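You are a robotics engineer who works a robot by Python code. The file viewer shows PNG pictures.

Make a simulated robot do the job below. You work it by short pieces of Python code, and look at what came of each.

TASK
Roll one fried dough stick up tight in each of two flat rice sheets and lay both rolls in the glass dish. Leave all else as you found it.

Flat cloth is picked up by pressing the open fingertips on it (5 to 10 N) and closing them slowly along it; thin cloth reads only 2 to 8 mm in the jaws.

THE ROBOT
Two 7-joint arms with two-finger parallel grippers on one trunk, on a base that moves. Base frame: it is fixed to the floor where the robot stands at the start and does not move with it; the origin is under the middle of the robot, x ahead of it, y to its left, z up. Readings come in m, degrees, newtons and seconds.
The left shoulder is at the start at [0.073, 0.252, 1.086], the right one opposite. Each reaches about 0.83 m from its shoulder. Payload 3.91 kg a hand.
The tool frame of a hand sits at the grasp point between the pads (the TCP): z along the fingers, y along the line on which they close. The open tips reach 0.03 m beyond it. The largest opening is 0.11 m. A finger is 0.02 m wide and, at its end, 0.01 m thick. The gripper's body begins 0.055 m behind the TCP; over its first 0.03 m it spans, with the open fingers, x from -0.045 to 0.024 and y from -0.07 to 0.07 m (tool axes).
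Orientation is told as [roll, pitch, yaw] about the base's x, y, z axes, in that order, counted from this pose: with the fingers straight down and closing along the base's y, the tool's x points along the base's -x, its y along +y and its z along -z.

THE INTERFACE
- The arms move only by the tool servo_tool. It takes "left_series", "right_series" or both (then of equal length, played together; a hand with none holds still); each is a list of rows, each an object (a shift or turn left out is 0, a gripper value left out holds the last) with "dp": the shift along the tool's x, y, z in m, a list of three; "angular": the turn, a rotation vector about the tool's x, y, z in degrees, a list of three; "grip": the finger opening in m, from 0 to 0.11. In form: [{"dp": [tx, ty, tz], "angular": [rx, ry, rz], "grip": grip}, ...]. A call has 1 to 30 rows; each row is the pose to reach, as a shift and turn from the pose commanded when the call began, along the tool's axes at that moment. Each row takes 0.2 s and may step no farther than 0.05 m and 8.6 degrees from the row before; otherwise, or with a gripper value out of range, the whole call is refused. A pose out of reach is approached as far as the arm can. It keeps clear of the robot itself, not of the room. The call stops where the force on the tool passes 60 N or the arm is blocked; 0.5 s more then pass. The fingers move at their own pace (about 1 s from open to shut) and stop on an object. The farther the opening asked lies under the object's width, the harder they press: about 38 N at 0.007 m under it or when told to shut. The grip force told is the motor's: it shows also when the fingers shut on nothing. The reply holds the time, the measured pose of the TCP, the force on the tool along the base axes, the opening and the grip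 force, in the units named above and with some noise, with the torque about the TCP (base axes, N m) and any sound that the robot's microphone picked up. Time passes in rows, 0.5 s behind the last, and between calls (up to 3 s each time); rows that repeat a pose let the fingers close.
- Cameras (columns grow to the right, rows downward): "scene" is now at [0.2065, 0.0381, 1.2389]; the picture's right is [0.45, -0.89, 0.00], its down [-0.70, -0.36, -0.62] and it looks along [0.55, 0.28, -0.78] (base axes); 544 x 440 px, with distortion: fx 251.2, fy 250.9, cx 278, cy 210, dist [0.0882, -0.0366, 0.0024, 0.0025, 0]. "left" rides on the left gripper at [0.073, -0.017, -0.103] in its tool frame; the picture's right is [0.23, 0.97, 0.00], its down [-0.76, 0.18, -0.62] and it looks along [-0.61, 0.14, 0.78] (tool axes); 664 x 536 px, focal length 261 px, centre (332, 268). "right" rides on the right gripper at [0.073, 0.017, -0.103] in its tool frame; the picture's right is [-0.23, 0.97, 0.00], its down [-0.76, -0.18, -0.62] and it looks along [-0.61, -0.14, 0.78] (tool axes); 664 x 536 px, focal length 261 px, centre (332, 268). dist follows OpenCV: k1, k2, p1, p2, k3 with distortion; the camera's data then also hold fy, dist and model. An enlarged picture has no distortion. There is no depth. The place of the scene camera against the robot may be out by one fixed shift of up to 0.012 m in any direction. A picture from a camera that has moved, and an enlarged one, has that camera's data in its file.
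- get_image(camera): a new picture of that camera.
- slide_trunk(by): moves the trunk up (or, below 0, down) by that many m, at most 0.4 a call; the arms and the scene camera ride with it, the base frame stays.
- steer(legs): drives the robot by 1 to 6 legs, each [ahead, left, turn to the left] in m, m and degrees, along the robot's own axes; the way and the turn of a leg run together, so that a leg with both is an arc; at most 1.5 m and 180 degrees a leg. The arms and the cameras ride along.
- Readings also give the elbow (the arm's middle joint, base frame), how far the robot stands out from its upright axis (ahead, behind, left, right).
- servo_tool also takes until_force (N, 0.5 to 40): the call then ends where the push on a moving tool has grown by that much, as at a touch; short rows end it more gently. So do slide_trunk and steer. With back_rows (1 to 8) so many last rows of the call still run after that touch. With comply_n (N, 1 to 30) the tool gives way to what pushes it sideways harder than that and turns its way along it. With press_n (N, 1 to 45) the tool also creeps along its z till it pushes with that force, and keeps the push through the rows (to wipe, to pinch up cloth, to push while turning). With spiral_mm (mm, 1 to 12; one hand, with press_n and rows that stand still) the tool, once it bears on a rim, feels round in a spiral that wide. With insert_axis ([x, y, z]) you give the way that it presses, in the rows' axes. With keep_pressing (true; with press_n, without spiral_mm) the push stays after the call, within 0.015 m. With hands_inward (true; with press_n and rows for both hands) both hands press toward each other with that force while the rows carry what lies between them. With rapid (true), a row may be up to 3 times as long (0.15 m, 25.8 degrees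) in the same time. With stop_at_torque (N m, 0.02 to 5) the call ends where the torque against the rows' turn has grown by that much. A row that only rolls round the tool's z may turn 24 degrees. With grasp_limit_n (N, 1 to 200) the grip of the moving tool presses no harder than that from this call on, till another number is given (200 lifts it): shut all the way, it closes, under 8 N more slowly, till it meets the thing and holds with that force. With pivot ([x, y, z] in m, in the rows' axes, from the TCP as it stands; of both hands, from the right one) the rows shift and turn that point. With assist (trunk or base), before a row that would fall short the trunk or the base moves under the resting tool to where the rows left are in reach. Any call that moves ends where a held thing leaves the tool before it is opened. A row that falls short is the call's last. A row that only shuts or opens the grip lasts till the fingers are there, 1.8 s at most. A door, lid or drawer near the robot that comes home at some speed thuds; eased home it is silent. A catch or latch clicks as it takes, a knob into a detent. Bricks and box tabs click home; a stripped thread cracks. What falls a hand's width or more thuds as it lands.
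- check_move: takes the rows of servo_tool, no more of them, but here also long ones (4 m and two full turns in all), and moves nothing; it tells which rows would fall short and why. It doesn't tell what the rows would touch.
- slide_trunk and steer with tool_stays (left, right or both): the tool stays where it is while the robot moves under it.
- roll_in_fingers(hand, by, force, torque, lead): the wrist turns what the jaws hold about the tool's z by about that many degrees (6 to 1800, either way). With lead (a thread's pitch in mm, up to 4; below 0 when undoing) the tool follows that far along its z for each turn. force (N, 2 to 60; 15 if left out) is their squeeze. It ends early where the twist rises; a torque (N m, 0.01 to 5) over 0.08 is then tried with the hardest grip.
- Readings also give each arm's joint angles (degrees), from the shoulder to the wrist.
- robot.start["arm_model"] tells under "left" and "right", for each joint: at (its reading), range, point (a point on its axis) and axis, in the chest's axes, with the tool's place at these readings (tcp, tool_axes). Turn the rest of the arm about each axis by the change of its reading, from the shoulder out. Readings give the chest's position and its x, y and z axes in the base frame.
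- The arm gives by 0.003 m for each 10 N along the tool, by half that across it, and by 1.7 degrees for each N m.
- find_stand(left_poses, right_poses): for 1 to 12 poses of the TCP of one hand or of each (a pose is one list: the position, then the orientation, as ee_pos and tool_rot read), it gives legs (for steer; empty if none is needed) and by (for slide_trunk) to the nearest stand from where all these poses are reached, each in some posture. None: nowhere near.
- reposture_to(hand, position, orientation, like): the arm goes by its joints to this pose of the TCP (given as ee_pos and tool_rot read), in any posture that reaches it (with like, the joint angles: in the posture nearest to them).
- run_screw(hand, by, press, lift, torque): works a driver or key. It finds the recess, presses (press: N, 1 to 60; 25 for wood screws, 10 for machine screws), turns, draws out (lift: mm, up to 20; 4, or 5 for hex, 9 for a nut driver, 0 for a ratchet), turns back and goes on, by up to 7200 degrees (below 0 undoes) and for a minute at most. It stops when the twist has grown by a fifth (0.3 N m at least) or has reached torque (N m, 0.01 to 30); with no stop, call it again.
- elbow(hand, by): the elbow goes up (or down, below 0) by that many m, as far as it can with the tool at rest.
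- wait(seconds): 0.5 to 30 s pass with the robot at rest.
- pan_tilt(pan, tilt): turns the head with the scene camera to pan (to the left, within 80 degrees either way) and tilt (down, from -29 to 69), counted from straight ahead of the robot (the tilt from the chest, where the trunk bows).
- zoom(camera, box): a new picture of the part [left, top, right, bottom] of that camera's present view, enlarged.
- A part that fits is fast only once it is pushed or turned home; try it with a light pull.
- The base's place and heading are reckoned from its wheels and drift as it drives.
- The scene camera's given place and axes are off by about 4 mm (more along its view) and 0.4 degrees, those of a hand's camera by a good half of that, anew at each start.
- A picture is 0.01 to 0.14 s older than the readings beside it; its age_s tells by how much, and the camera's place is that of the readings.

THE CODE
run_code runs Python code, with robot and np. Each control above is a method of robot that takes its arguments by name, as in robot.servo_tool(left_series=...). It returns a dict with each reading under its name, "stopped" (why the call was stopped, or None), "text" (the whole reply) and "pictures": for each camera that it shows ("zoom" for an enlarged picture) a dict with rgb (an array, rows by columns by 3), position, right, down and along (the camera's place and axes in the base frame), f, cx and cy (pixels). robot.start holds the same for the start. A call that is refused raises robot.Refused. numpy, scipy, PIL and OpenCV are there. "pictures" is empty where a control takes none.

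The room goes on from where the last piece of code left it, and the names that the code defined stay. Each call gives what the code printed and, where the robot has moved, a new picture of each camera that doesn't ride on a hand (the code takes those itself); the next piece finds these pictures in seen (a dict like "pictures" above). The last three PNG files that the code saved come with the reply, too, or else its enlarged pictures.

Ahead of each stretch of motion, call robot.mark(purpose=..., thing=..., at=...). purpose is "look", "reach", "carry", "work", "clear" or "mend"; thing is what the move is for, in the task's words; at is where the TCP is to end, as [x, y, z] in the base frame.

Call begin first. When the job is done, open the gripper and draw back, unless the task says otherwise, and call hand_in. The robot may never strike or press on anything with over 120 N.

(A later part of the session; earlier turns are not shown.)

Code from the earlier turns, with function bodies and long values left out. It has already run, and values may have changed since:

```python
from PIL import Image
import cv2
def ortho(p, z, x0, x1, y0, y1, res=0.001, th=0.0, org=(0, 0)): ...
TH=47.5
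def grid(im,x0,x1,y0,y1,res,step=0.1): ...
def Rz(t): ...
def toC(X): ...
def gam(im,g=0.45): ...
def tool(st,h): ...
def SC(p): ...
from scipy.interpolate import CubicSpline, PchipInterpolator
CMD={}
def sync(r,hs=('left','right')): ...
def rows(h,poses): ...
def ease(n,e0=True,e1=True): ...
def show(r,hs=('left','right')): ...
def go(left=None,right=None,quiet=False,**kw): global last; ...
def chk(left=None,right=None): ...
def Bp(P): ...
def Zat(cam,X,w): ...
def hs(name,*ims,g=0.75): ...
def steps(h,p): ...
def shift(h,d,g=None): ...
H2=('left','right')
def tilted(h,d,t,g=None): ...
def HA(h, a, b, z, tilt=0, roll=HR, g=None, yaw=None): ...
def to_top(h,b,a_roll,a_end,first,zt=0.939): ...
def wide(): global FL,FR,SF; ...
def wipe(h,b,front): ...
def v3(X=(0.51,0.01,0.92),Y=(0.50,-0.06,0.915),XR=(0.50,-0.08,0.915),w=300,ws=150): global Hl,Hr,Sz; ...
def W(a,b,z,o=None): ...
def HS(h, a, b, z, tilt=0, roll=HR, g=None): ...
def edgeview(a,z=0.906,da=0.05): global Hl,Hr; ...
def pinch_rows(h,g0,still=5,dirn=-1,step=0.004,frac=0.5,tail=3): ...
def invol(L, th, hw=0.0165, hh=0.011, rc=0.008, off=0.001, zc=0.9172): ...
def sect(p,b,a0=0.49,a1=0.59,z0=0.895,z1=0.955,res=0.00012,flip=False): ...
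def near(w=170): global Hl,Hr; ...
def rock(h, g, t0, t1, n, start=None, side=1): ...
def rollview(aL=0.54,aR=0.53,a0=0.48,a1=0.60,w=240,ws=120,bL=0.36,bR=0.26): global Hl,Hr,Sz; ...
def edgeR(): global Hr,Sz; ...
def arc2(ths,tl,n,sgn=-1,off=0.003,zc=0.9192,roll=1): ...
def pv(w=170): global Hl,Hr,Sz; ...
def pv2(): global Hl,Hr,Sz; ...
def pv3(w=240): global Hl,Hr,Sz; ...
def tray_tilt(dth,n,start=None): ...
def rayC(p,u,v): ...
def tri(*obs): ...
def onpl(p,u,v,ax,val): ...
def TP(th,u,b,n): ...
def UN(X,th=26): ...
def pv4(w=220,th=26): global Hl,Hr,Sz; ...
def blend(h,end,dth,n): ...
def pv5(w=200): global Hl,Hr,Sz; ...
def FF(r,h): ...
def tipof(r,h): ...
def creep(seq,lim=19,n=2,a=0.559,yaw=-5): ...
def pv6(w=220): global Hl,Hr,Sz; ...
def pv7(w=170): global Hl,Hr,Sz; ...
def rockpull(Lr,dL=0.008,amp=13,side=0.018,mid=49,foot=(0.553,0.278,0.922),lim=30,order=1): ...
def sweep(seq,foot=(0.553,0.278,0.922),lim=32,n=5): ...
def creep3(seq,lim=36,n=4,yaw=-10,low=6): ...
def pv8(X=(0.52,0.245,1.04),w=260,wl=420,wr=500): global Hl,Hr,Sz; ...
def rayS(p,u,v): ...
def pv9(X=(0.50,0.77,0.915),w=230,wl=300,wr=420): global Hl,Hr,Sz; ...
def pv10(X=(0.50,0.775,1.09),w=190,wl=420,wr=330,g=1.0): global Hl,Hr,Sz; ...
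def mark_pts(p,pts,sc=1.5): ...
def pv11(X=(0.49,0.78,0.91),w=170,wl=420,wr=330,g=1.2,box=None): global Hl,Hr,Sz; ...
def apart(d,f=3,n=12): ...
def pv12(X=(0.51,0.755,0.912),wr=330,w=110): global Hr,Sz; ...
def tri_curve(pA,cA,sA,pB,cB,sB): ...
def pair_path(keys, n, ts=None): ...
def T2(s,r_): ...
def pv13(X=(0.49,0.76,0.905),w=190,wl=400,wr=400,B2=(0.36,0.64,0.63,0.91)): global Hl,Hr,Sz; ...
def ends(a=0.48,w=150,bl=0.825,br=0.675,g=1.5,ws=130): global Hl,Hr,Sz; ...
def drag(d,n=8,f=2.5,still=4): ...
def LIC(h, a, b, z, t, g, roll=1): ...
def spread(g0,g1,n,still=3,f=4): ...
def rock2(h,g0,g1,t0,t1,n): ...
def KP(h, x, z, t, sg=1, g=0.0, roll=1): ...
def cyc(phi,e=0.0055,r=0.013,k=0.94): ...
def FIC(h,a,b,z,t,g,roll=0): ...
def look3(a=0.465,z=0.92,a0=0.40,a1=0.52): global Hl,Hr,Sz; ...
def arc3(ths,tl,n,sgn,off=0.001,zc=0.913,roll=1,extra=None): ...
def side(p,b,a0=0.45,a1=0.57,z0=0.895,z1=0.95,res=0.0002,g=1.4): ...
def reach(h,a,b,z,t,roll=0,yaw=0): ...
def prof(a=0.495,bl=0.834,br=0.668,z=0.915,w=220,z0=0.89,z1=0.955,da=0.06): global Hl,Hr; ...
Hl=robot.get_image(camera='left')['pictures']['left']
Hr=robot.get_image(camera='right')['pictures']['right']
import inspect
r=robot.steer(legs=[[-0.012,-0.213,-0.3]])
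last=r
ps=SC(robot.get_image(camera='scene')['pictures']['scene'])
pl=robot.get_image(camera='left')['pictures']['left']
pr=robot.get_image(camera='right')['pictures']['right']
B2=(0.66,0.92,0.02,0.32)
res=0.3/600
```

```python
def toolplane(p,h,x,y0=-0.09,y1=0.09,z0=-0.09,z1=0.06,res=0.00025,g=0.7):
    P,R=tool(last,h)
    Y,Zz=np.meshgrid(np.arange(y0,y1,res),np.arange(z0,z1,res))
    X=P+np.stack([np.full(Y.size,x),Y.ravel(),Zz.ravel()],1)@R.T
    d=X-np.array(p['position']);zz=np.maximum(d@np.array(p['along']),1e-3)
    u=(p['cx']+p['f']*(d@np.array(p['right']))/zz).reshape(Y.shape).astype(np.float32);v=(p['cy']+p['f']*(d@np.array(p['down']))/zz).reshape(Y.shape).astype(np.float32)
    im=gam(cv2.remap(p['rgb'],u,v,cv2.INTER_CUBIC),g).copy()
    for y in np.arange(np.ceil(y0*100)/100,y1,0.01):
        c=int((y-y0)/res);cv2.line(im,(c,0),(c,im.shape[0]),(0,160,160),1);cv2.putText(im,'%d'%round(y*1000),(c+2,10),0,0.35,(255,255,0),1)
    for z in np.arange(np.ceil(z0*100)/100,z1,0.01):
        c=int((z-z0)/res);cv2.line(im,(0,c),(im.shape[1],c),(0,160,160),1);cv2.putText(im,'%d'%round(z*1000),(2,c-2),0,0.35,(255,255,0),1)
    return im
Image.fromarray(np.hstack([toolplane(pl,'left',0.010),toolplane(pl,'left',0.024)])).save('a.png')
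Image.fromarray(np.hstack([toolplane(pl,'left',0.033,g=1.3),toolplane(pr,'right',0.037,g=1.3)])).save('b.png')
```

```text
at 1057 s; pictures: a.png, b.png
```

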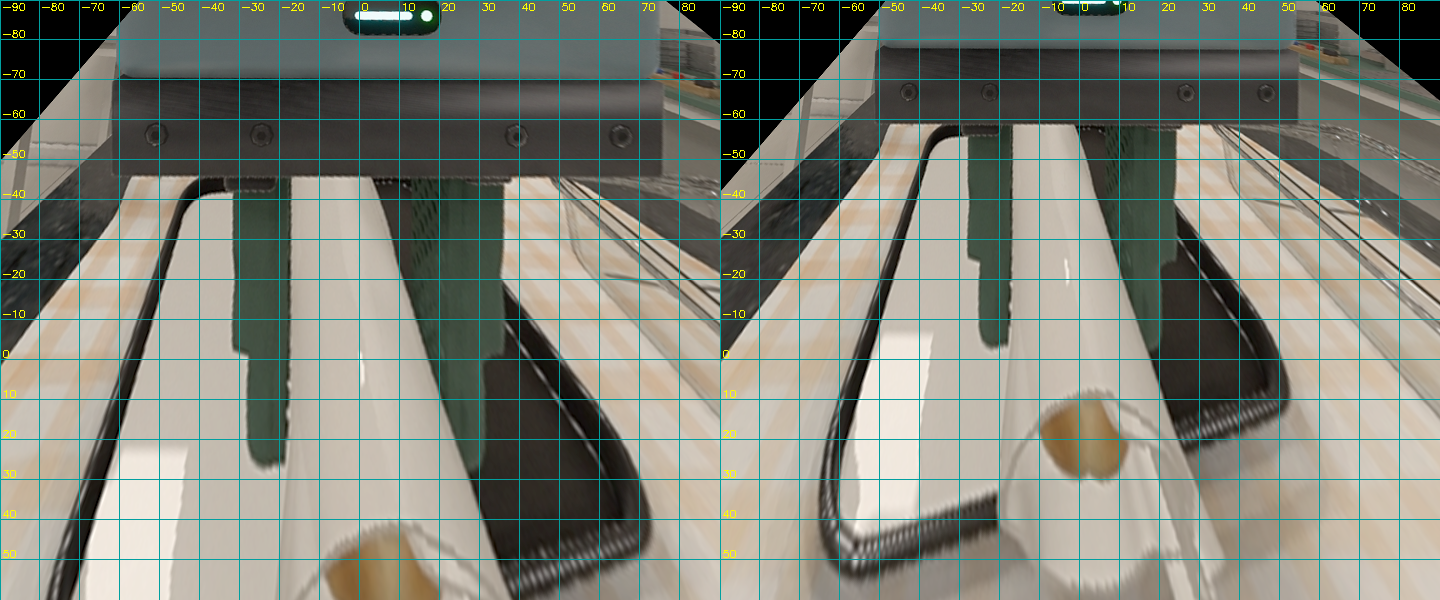

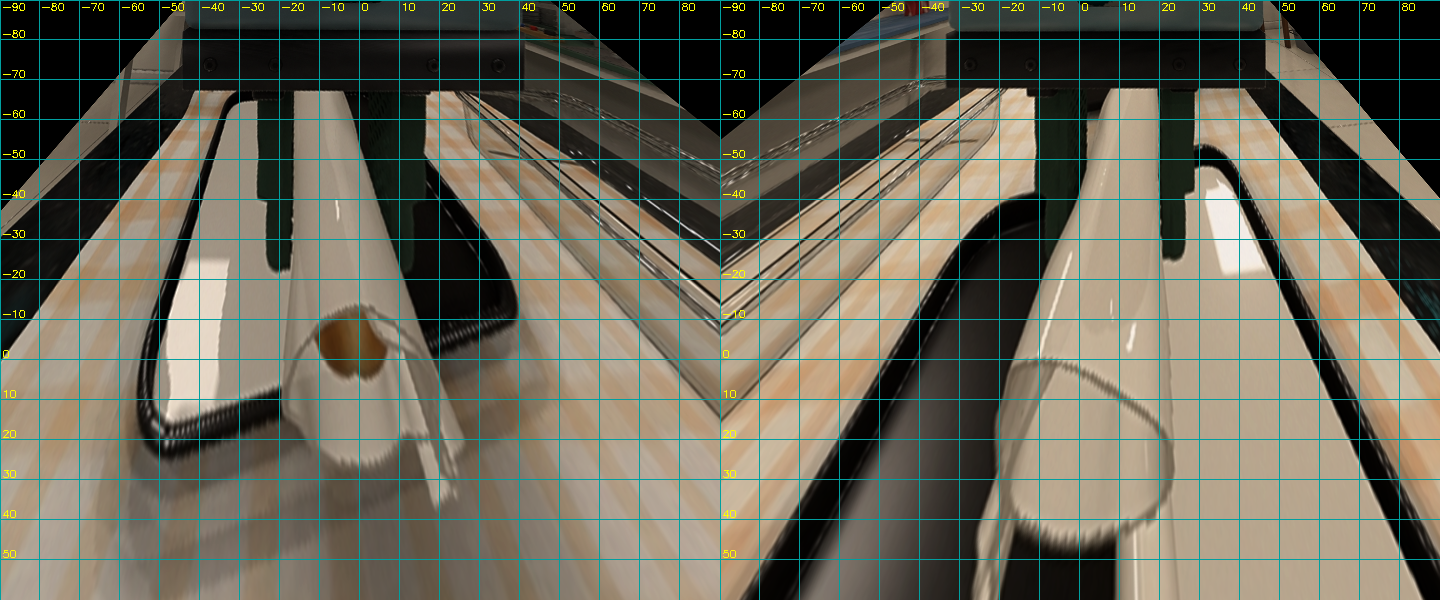

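```python
def dishpose(a,z,t,yaw=3.0,bm=0.165,g=None,half=0.0483):
    u=Rz(yaw)@np.array([0,half,0])
    return HA('left',a+u[0],bm+u[1],z,tilt=t,roll=4,g=g,yaw=yaw),HA('right',a-u[0],bm-u[1],z,tilt=t,roll=4,g=g,yaw=yaw)
import re
for t in (-26,-28,-30,-32,-34):
  for a in (0.80,0.806,0.812):
    pL,pR=dishpose(a,0.929,t)
    tx=robot.check_move(left_series=rows('left',[pL]),right_series=rows('right',[pR]))['text']
    print(t,a,[ (l[:5],re.findall(r'short by [\d.]+',l),re.findall(r'trunk moved by \S+',l)) for l in tx.split('\n')] if 'short' in tx else 'ok')
for h in H2: P,R,g=CMD[h];print(h,P+0.03*R[:,2],R[:,1],g)
```

```text
-26 0.8 [('left ', ['short by 0.005'], []), ('right', ['short by 0.011'], [])]
-26 0.806 [('left ', ['short by 0.012'], []), ('right', ['short by 0.019'], [])]
-26 0.812 [('left ', ['short by 0.019'], []), ('right', ['short by 0.026'], [])]
-28 0.8 ok
-28 0.806 [('left ', ['short by 0.003'], []), ('right', ['short by 0.01'], ['trunk moved by -0.1'])]
-28 0.812 [('left ', ['short by 0.011'], ['trunk moved by -0.1']), ('right', ['short by 0.018'], [])]
-30 0.8 ok
-30 0.806 ok
-30 0.812 [('right', ['short by 0.009'], ['trunk moved by -0.05'])]
-32 0.8 ok
-32 0.806 ok
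-32 0.812 ok
-34 0.8 ok
-34 0.806 ok
-34 0.812 ok
left [0.5124 0.207  1.0016] [ 0.9977 -0.0025  0.0679] 0.0
right [0.5128 0.1104 1.002 ] [-0.9978  0.0013 -0.0661] 0.0
at 1057 s; pictures: scene
```

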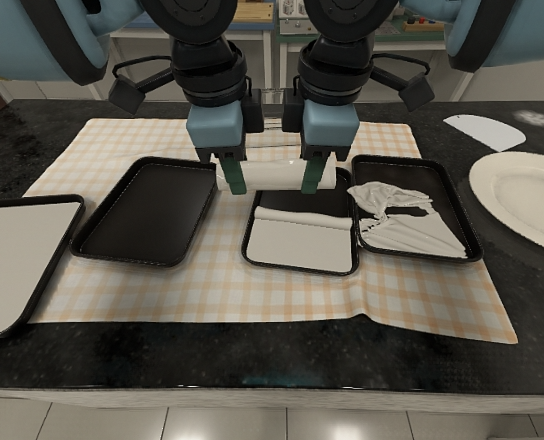

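```python
def pairpath(W,n,ts=None,**k):
    V=np.array(W,float)
    if ts is None:
        d=np.hypot(np.diff(V[:,0]),np.diff(V[:,1]))+1e-4;ts=np.r_[0,np.cumsum(d)]
    ts=np.array(ts,float)/ts[-1];X=PchipInterpolator(ts,V)(ease(n,**k))
    ps=[dishpose(x[0],x[1],x[2],yaw=x[3],bm=x[4]) for x in X]
    return [p[0] for p in ps],[p[1] for p in ps]
sL,sR=pairpath([(0.5126,1.0018,-3.9,-0.1,0.1587),(0.66,1.008,-20,2,0.163),(0.745,1.003,-29,3,0.165),(0.773,0.985,-31,3,0.165)],16)
print(steps('left',sL),steps('right',sR));chk(left=sL,right=sR)
robot.mark(purpose='carry',thing='first roll into the glass dish',at=Bp([0.793,0.165,0.955]))
r=go(left=sL,right=sR)
pl=robot.get_image(camera='left')['pictures']['left']
pr=robot.get_image(camera='right')['pictures']['right']
hs('a.png',pl,pr)
B2=(0.66,0.92,0.02,0.32);res=0.3/600
Image.fromarray(np.hstack([grid(gam(ortho(p,0.968,*B2,res,TH),1.0),*B2,res,0.02) for p in (pl,pr)])).save('b.png')
Sz=Zat('scene',(0.78,0.165,0.95),160);hs('c.png',cv2.resize(Sz['rgb'],None,fx=1.6,fy=1.6,interpolation=cv2.INTER_CUBIC),g=0.9)
```

```text
(np.float64(0.02203055518731805), np.float64(2.6777941508465)) (np.float64(0.02265395185131796), np.float64(2.677794150846501))
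every row is in reach
t 1060.3 stopped: None ["left joints allow a turn about the tool's z of: [130.0, -210.0]", "right joints allow a turn about the tool's z of: [220.0, -120.0]", 'stops so far: 2, the hardest at 82 N']
  left P [0.7546 0.2134 1.0106] tip [0.7701 0.212  0.9849] z [ 0.5158 -0.0442 -0.8556] F [-1.4  1.1 -0.3] T [0.02 0.03 0.03] gap 0.0392 9.4 q [ 131.    5. -103.   50.   86.  -65.  -39.]
  right P [0.7602 0.1132 1.0101] tip [0.7754 0.1162 0.9844] z [ 0.5051  0.098  -0.8574] F [-0.5 -1.3 -0.9] T [-0.   -0.03 -0.03] gap 0.0392 8.8 q [ 132.    3. -107.   46.   94.  -61.  -50.]
at 1060 s; pictures: scene, a.png, b.png, c.png
```

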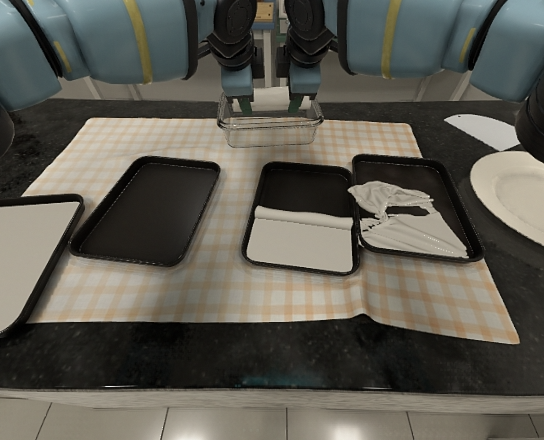

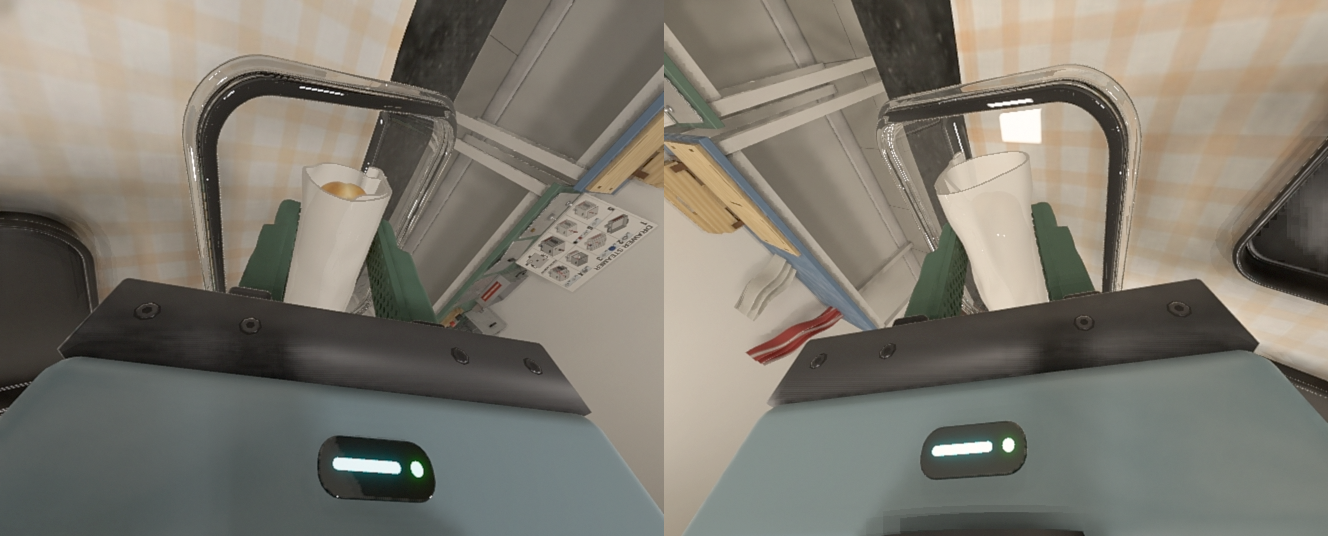

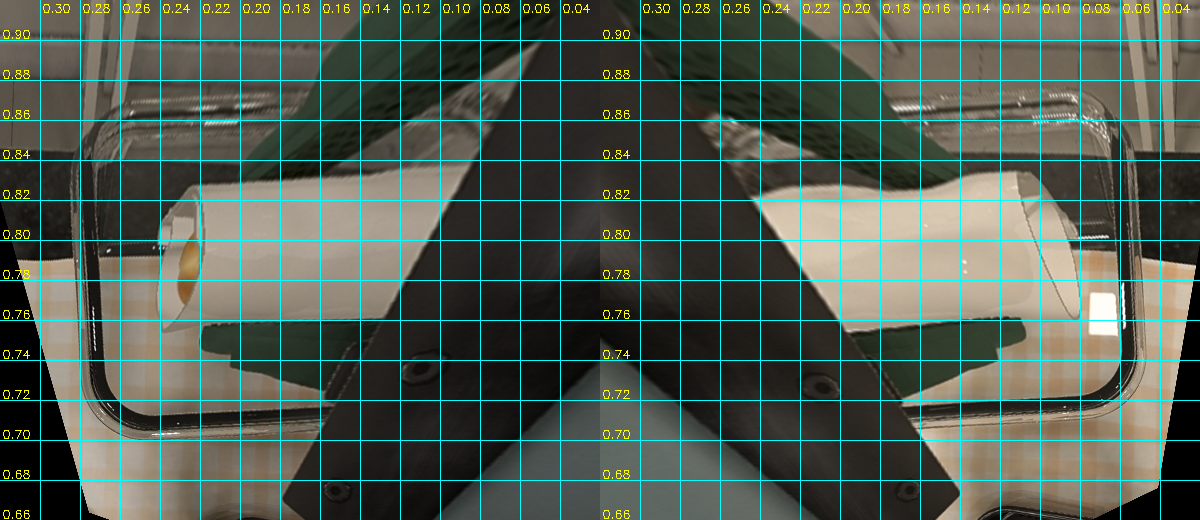

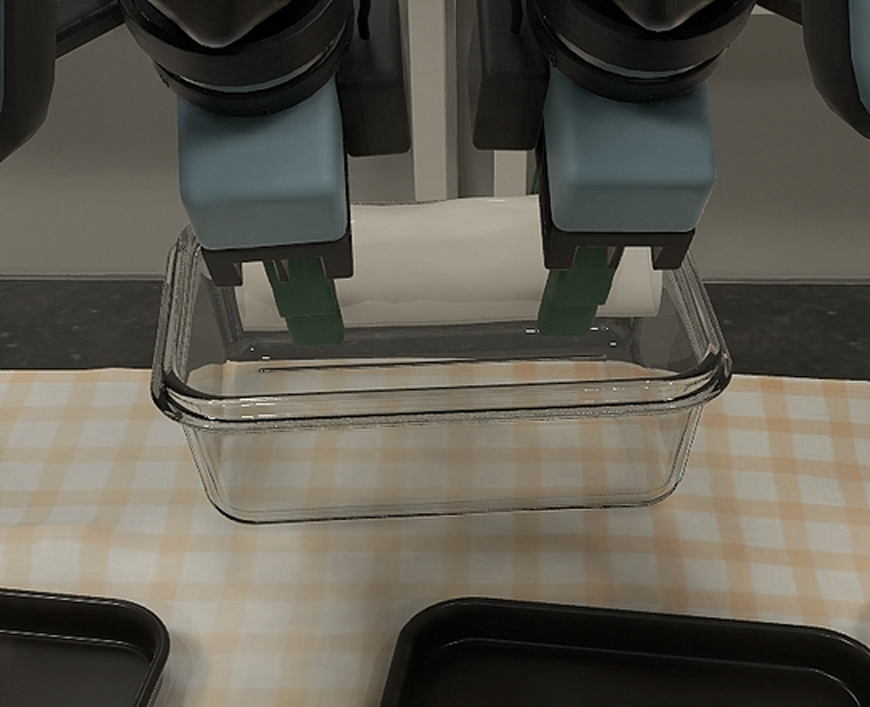

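```python
sL,sR=pairpath([(0.773,0.985,-31,3,0.165),(0.797,0.947,-31,3,0.168),(0.809,0.928,-31,3,0.168)],10)
chk(left=sL,right=sR)
robot.mark(purpose='carry',thing='first roll into the glass dish',at=Bp([0.793,0.168,0.954]))
r=go(left=sL,right=sR,until_force=3)
def dview(a=0.805,z=0.925,w=260,ws=130):
    global Hl,Hr,Sz
    Hl=Zat('left',(a,0.245,z),w);Hr=Zat('right',(a,0.085,z),w);hs('a.png',Hl,Hr,g=1.1)
    Image.fromarray(np.hstack([side(Hl,0.247,a-0.06,a+0.06,0.89,0.98,g=1.1),side(Hr,0.080,a-0.06,a+0.06,0.89,0.98,g=1.1)])).save('o.png')
    Sz=Zat('scene',(0.78,0.165,0.94),ws);hs('c.png',cv2.resize(Sz['rgb'],None,fx=1.6,fy=1.6,interpolation=cv2.INTER_CUBIC),g=0.9)
dview()
```

```text
every row is in reach
t 1063.9 stopped: None ["left joints allow a turn about the tool's z of: [120.0, -220.0]", "right joints allow a turn about the tool's z of: [150.0, -100.0]", 'stops so far: 2, the hardest at 82 N']
  left P [0.7917 0.2178 0.9522] tip [0.8072 0.2165 0.9266] z [ 0.5172 -0.0436 -0.8548] F [-1.2 -0.2 -0.9] T [-0.02  0.06 -0.04] gap 0.0391 9.6 q [ 123.   -4. -101.   28.   86.  -60.  -52.]
  right P [0.7952 0.115  0.9543] tip [0.8104 0.1179 0.9286] z [ 0.5086  0.0949 -0.8557] F [ 0.8 -0.2  0. ] T [-0.   -0.04 -0.1 ] gap 0.0392 9.0 q [ 122.  -11. -110.   13.  104.  -58.  -69.]
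at 1064 s; pictures: scene, a.png, o.png, c.png
```

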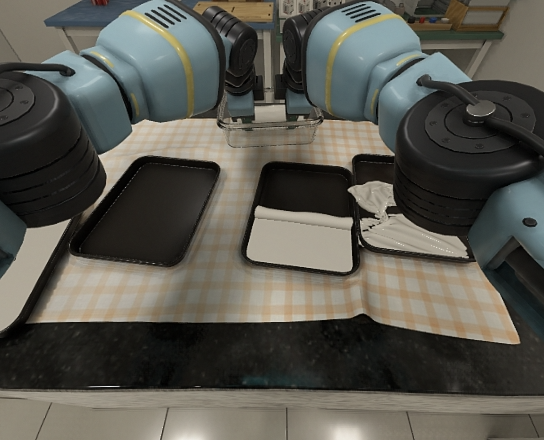

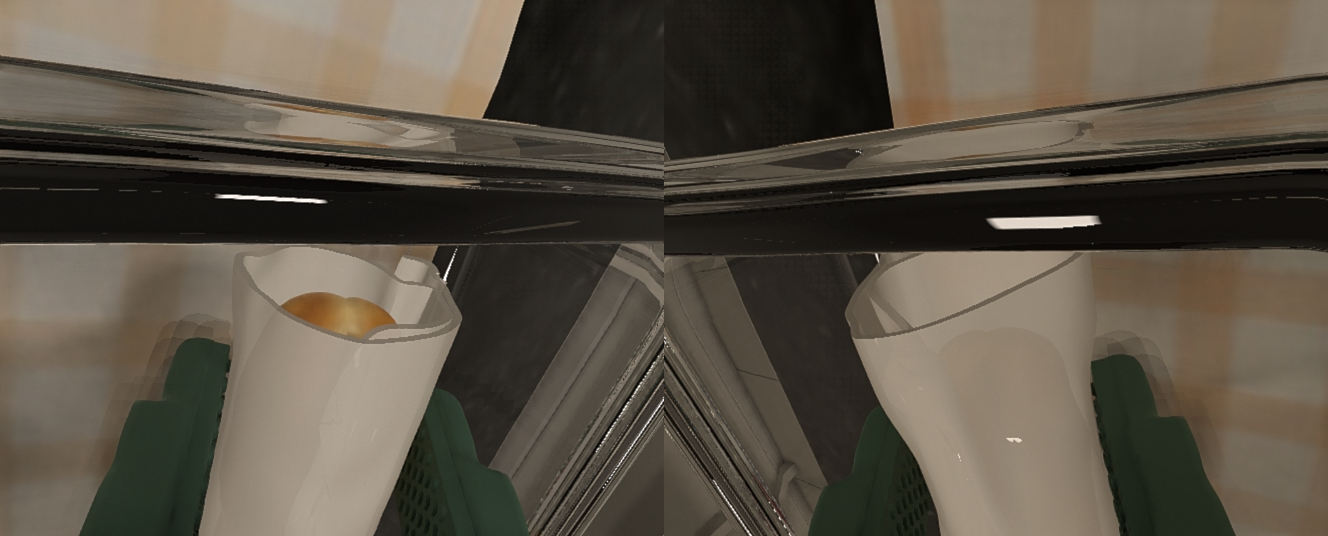

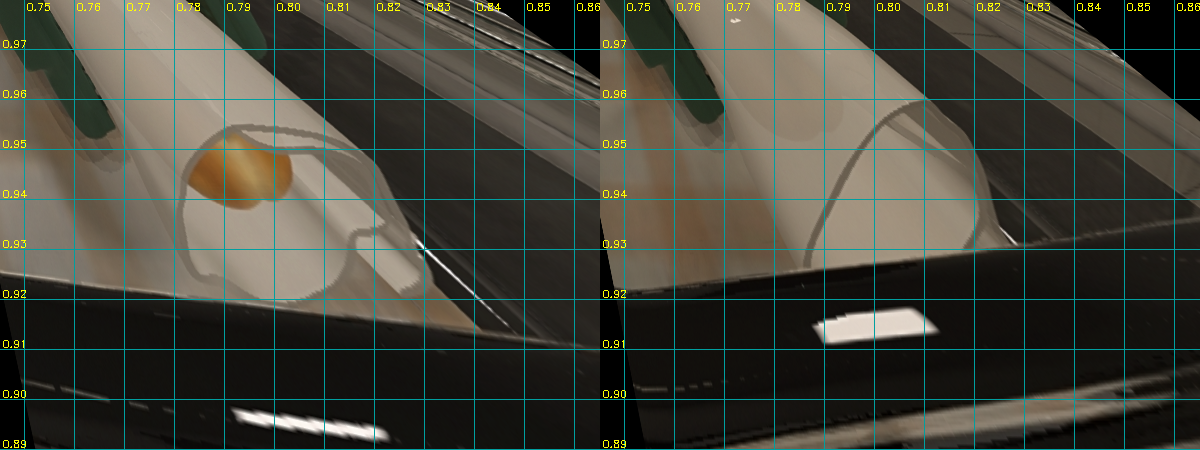

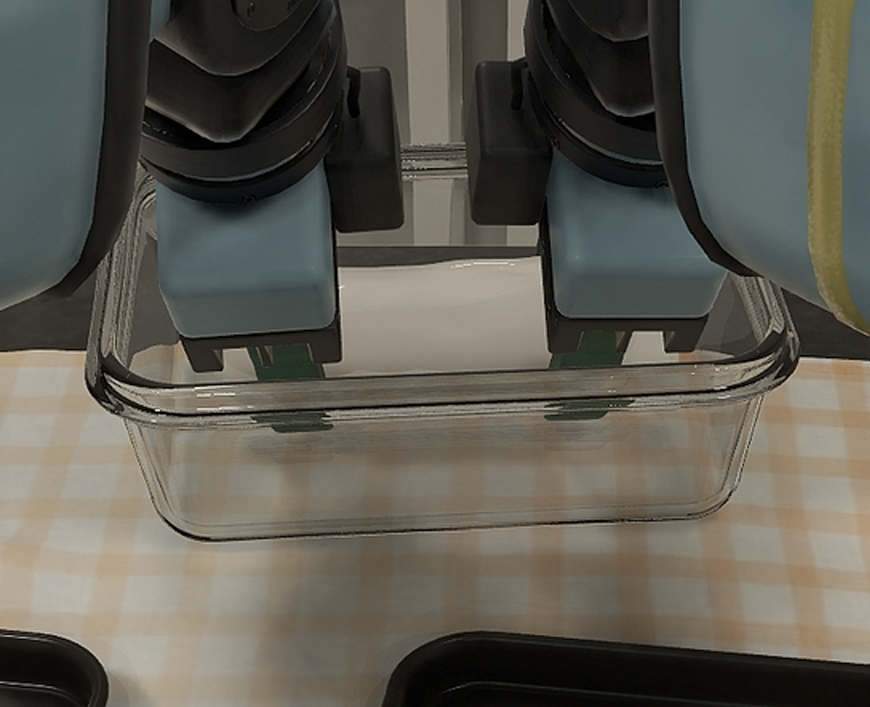

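```python
robot.mark(purpose='clear',thing='first roll in the glass dish',at=Bp([0.793,0.168,0.956]))
S={h:[shift(h,[0,0,dz],g) for dz,g in [(0,0.039),(0.0003,0.0425),(0.0003,0.0425),(0.001,0.046),(0.001,0.046),(0.002,0.050),(0.002,0.050)]] for h in H2}
r=go(left=S['left'],right=S['right'])
dview()
```

```text
t 1065.8 stopped: None ["left joints allow a turn about the tool's z of: [120.0, -220.0]", "right joints allow a turn about the tool's z of: [240.0, -100.0]", 'stops so far: 2, the hardest at 82 N']
  left P [0.7921 0.217  0.9562] tip [0.8076 0.2157 0.9306] z [ 0.5172 -0.0436 -0.8548] F [-0.2 -0.5 -0.1] T [-0.   -0.01 -0.01] gap 0.0502 0.0 q [ 123.   -4. -101.   28.   86.  -61.  -52.]
  right P [0.7946 0.1168 0.9545] tip [0.8099 0.1198 0.9288] z [ 0.508   0.0997 -0.8556] F [ 0.4  0.1 -0.2] T [ 0.03 -0.    0.  ] gap 0.0502 0.1 q [ 122.  -12. -111.   12.  105.  -58.  -70.]
at 1066 s; pictures: scene, a.png, o.png, c.png
```

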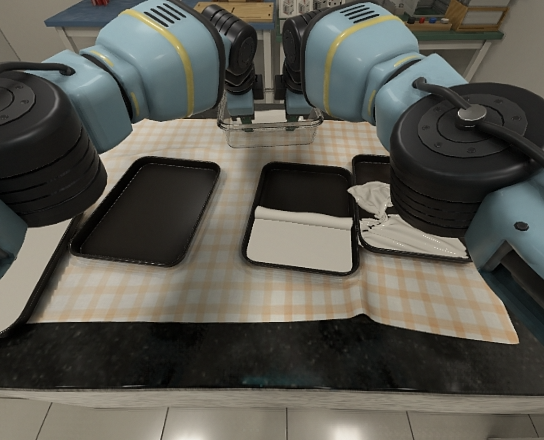

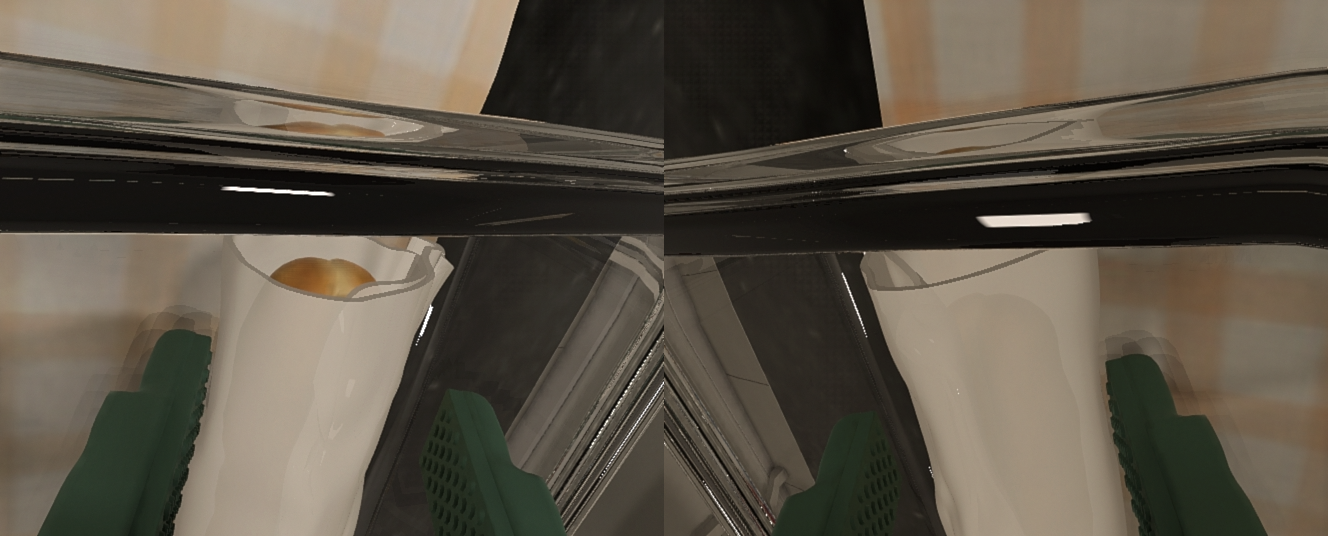

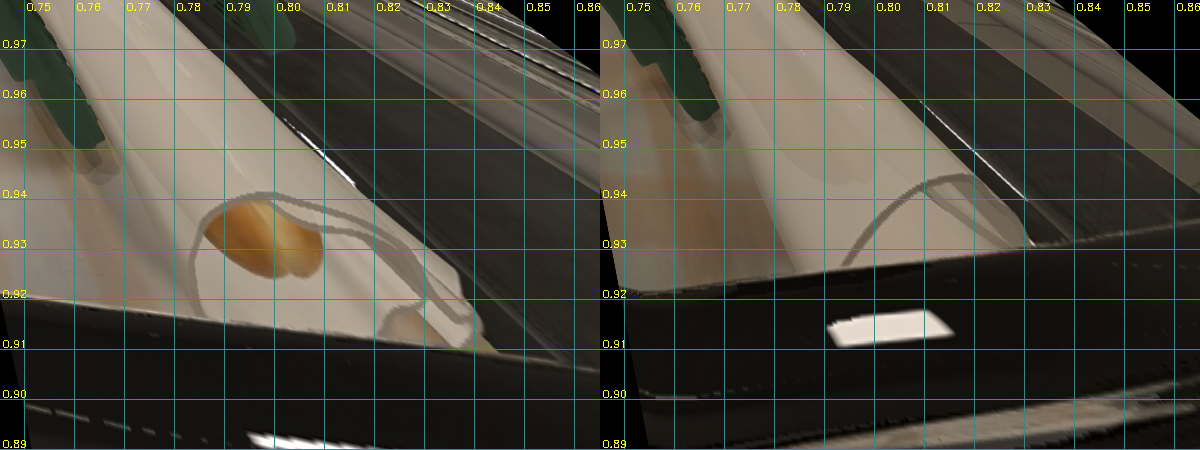

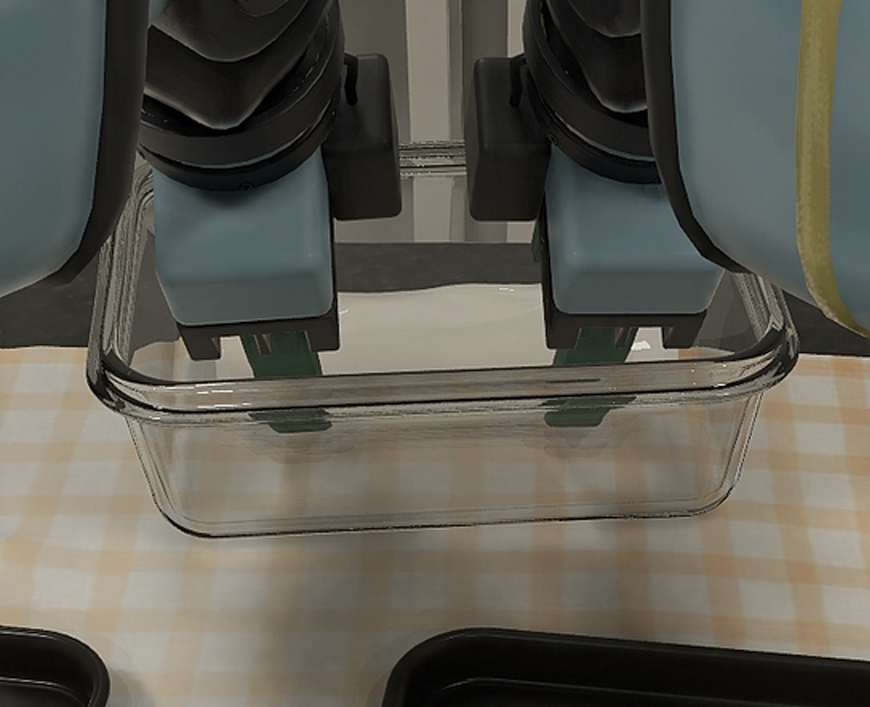

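```python
sL,sR=pairpath([(0.809,0.930,-31,3,0.168),(0.8175,0.9315,-35,3,0.168)],6)
chk(left=sL,right=sR)
robot.mark(purpose='work',thing='first roll to the far side of the glass dish',at=Bp([0.80,0.168,0.956]))
r=go(left=sL,right=sR,until_force=3)
dview(a=0.81)
```

```text
every row is in reach
t 1067.5 stopped: None ["left joints allow a turn about the tool's z of: [120.0, -220.0]", "right joints allow a turn about the tool's z of: [230.0, -110.0]", 'stops so far: 2, the hardest at 82 N']
  left P [0.7985 0.2175 0.9555] tip [0.8157 0.2162 0.931 ] z [ 0.574  -0.0421 -0.8178] F [-0.2  1.2  0.7] T [-0.01 -0.01  0.  ] gap 0.0502 0.0 q [ 123.   -3. -102.   31.   83.  -57.  -48.]
  right P [0.8022 0.1169 0.9549] tip [0.8191 0.1198 0.9303] z [ 0.5639  0.0993 -0.8199] F [-0.9 -0.   0.4] T [ 0.01 -0.02  0.02] gap 0.0502 0.2 q [ 123.   -8. -114.   20.  103.  -52.  -64.]
at 1067 s; pictures: scene, a.png, o.png, c.png
```

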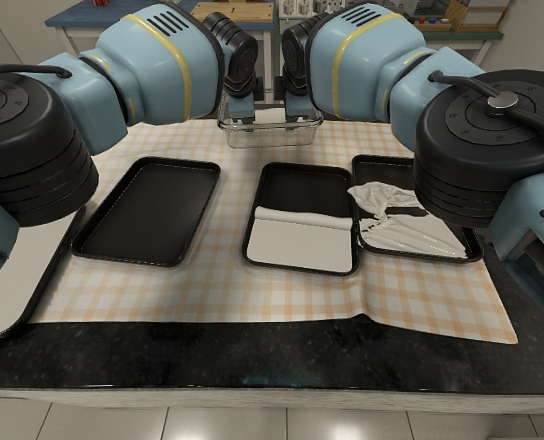

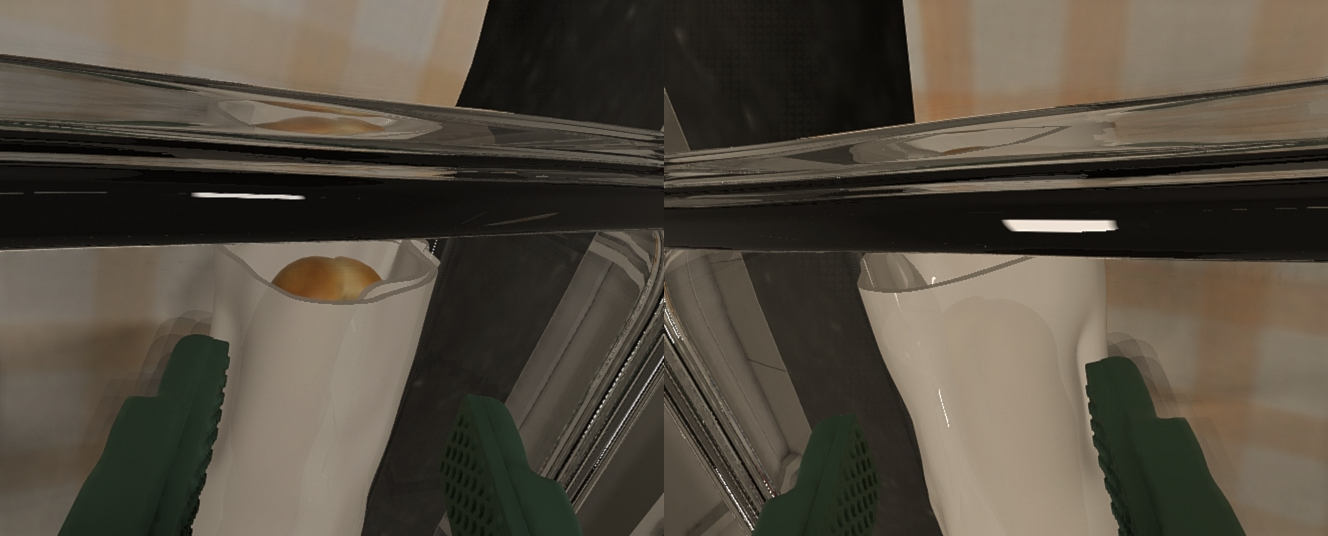

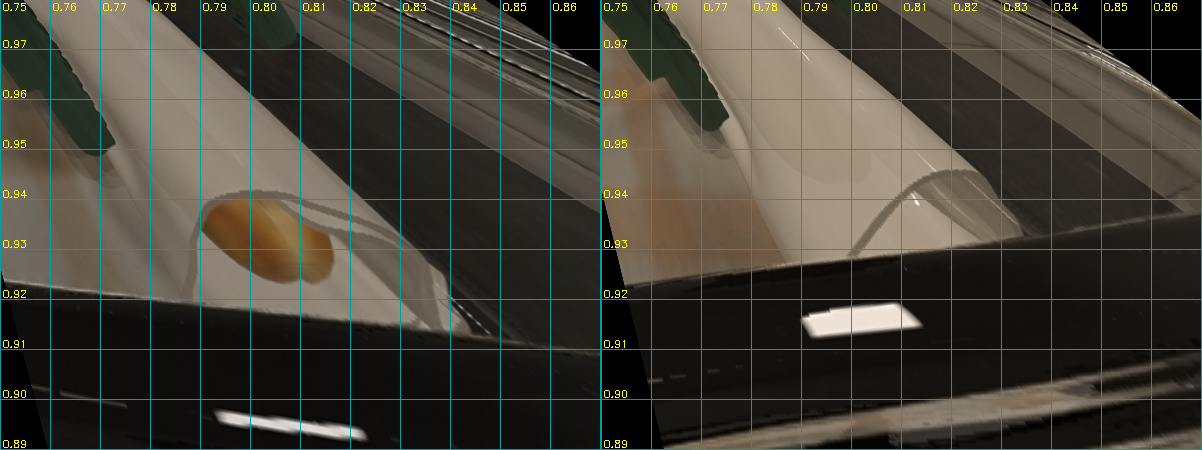

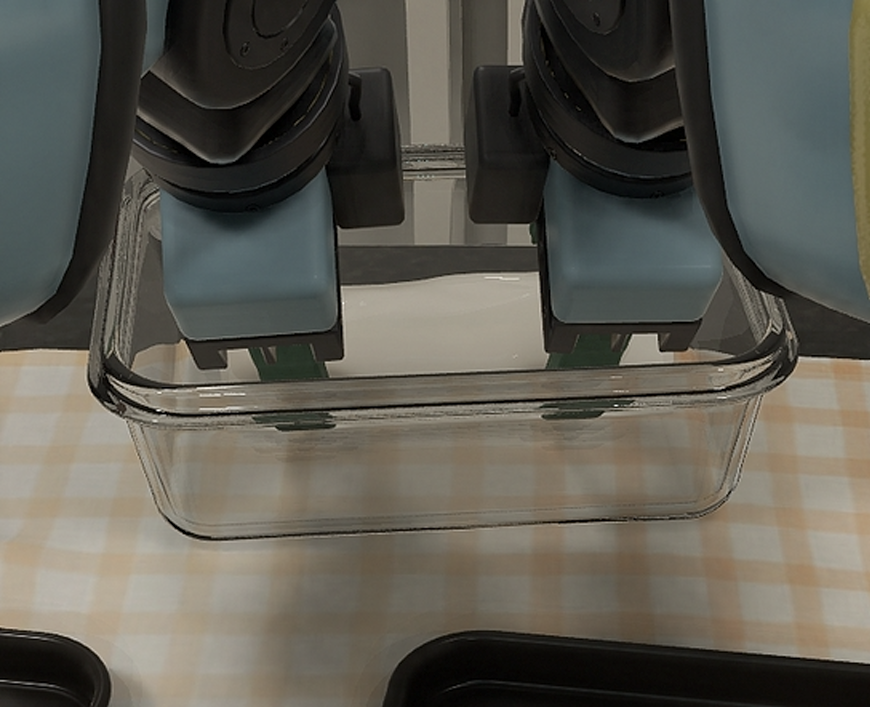

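```python
sL,sR=pairpath([(0.8175,0.9315,-35,3,0.168),(0.807,0.938,-32,3,0.168),(0.785,0.975,-29,3,0.168),(0.762,1.01,-24,3,0.168)],9)
chk(left=sL,right=sR)
robot.mark(purpose='clear',thing='first roll in the glass dish',at=Bp([0.75,0.168,1.037]))
r=go(left=sL,right=sR)
Hl=Zat('left',(0.81,0.19,0.92),260);Hr=Zat('right',(0.81,0.14,0.92),260);hs('a.png',Hl,Hr,g=1.1)
B2=(0.70,0.88,0.04,0.29);res=0.25/600
Image.fromarray(np.hstack([grid(gam(ortho(p,0.925,*B2,res,TH),1.0),*B2,res,0.02) for p in (Hl,Hr)])).save('b.png')
Sz=Zat('scene',(0.78,0.165,0.94),130);hs('c.png',cv2.resize(Sz['rgb'],None,fx=1.6,fy=1.6,interpolation=cv2.INTER_CUBIC),g=0.9)
```

```text
every row is in reach
t 1069.7 stopped: None ["left joints allow a turn about the tool's z of: [120.0, -220.0]", "right joints allow a turn about the tool's z of: [150.0, -110.0]", 'stops so far: 2, the hardest at 82 N']
  left P [0.7466 0.2163 1.0363] tip [0.7589 0.215  1.009 ] z [ 0.4095 -0.0441 -0.9112] F [ 0.2 -0.1 -0.3] T [-0.01 -0.01  0.04] gap 0.0502 0.1 q [131.   2. -96.  40.  89. -75. -48.]
  right P [0.7524 0.1168 1.0369] tip [0.7646 0.1196 1.0096] z [ 0.4053  0.0923 -0.9095] F [-0.3  0.   0.2] T [0.04 0.01 0.01] gap 0.0502 0.0 q [ 134.   -2. -109.   34.  105.  -69.  -59.]
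at 1070 s; pictures: scene, a.png, b.png, c.png
```

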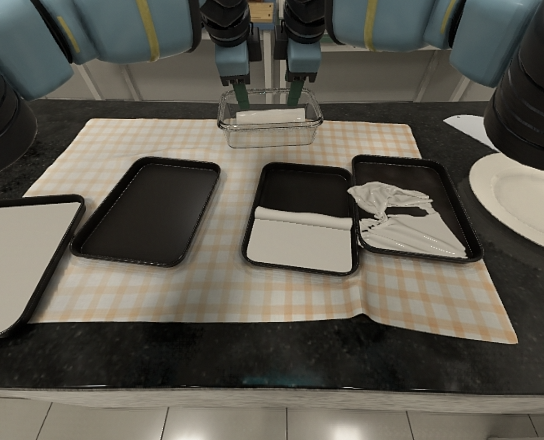

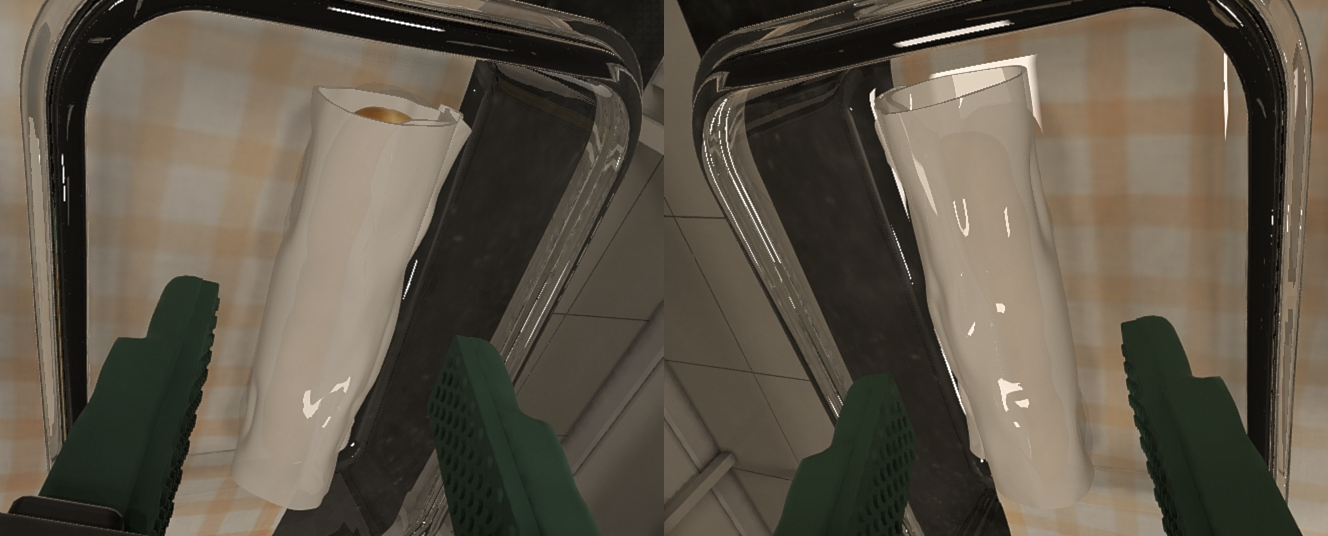

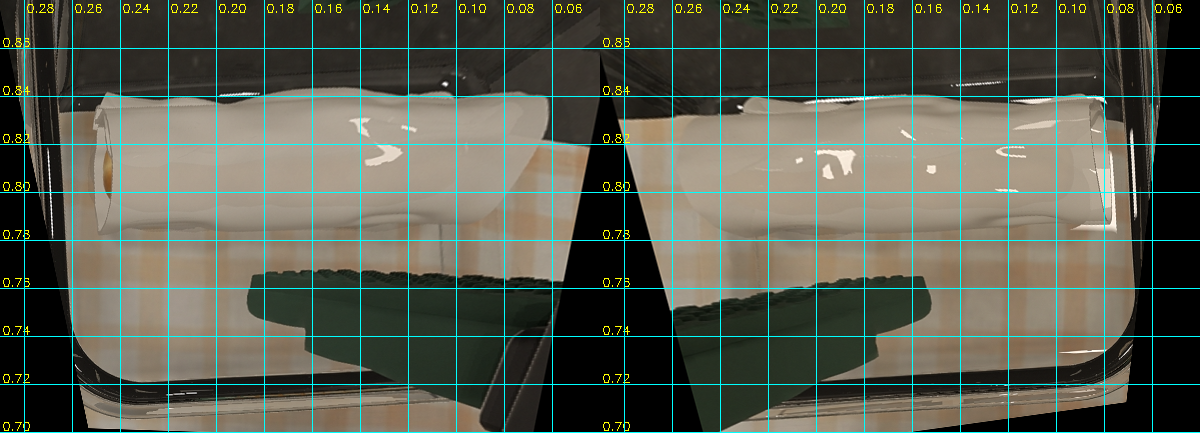

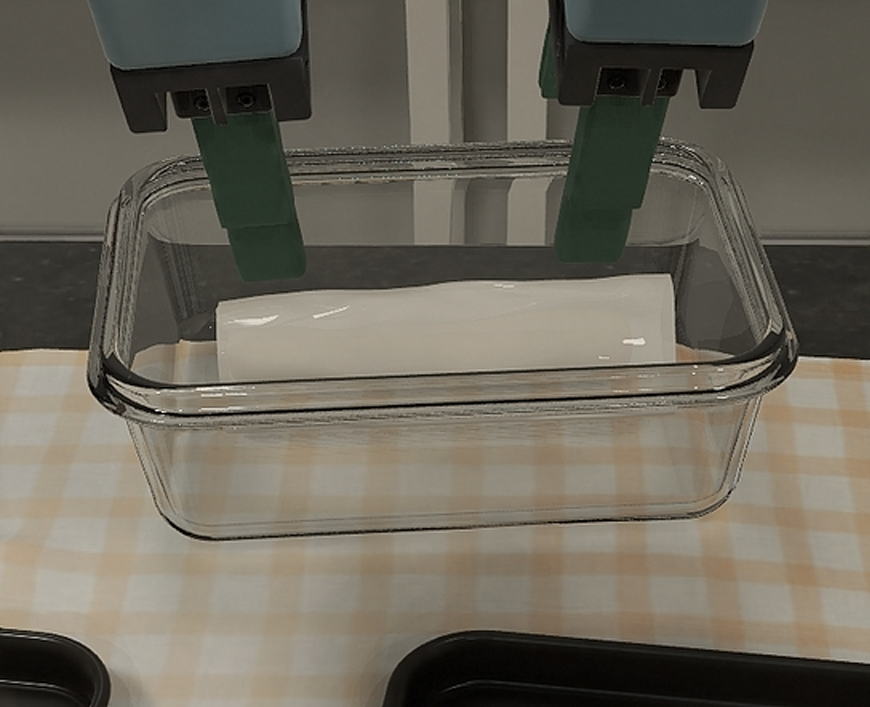

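```python
Sz=Zat('scene',(0.52,-0.07,0.91),170);hs('a.png',cv2.resize(Sz['rgb'],None,fx=2,fy=2,interpolation=cv2.INTER_CUBIC),g=0.9)
S2=Zat('scene',(0.47,0.01,0.91),60);hs('b.png',cv2.resize(S2['rgb'],None,fx=2,fy=2,interpolation=cv2.INTER_CUBIC),g=0.8)
ps=SC(robot.get_image(camera='scene')['pictures']['scene'])
p0=robot.start['pictures']['scene']
B2=(0.25,0.95,-0.5,0.75);res=1.25/1250
Image.fromarray(np.vstack([grid(gam(ortho(p,0.915,*B2,res,TH),0.8),*B2,res,0.1) for p in (p0,ps)])).save('o.png')
```

```text
at 1070 s; pictures: a.png, b.png, o.png
```

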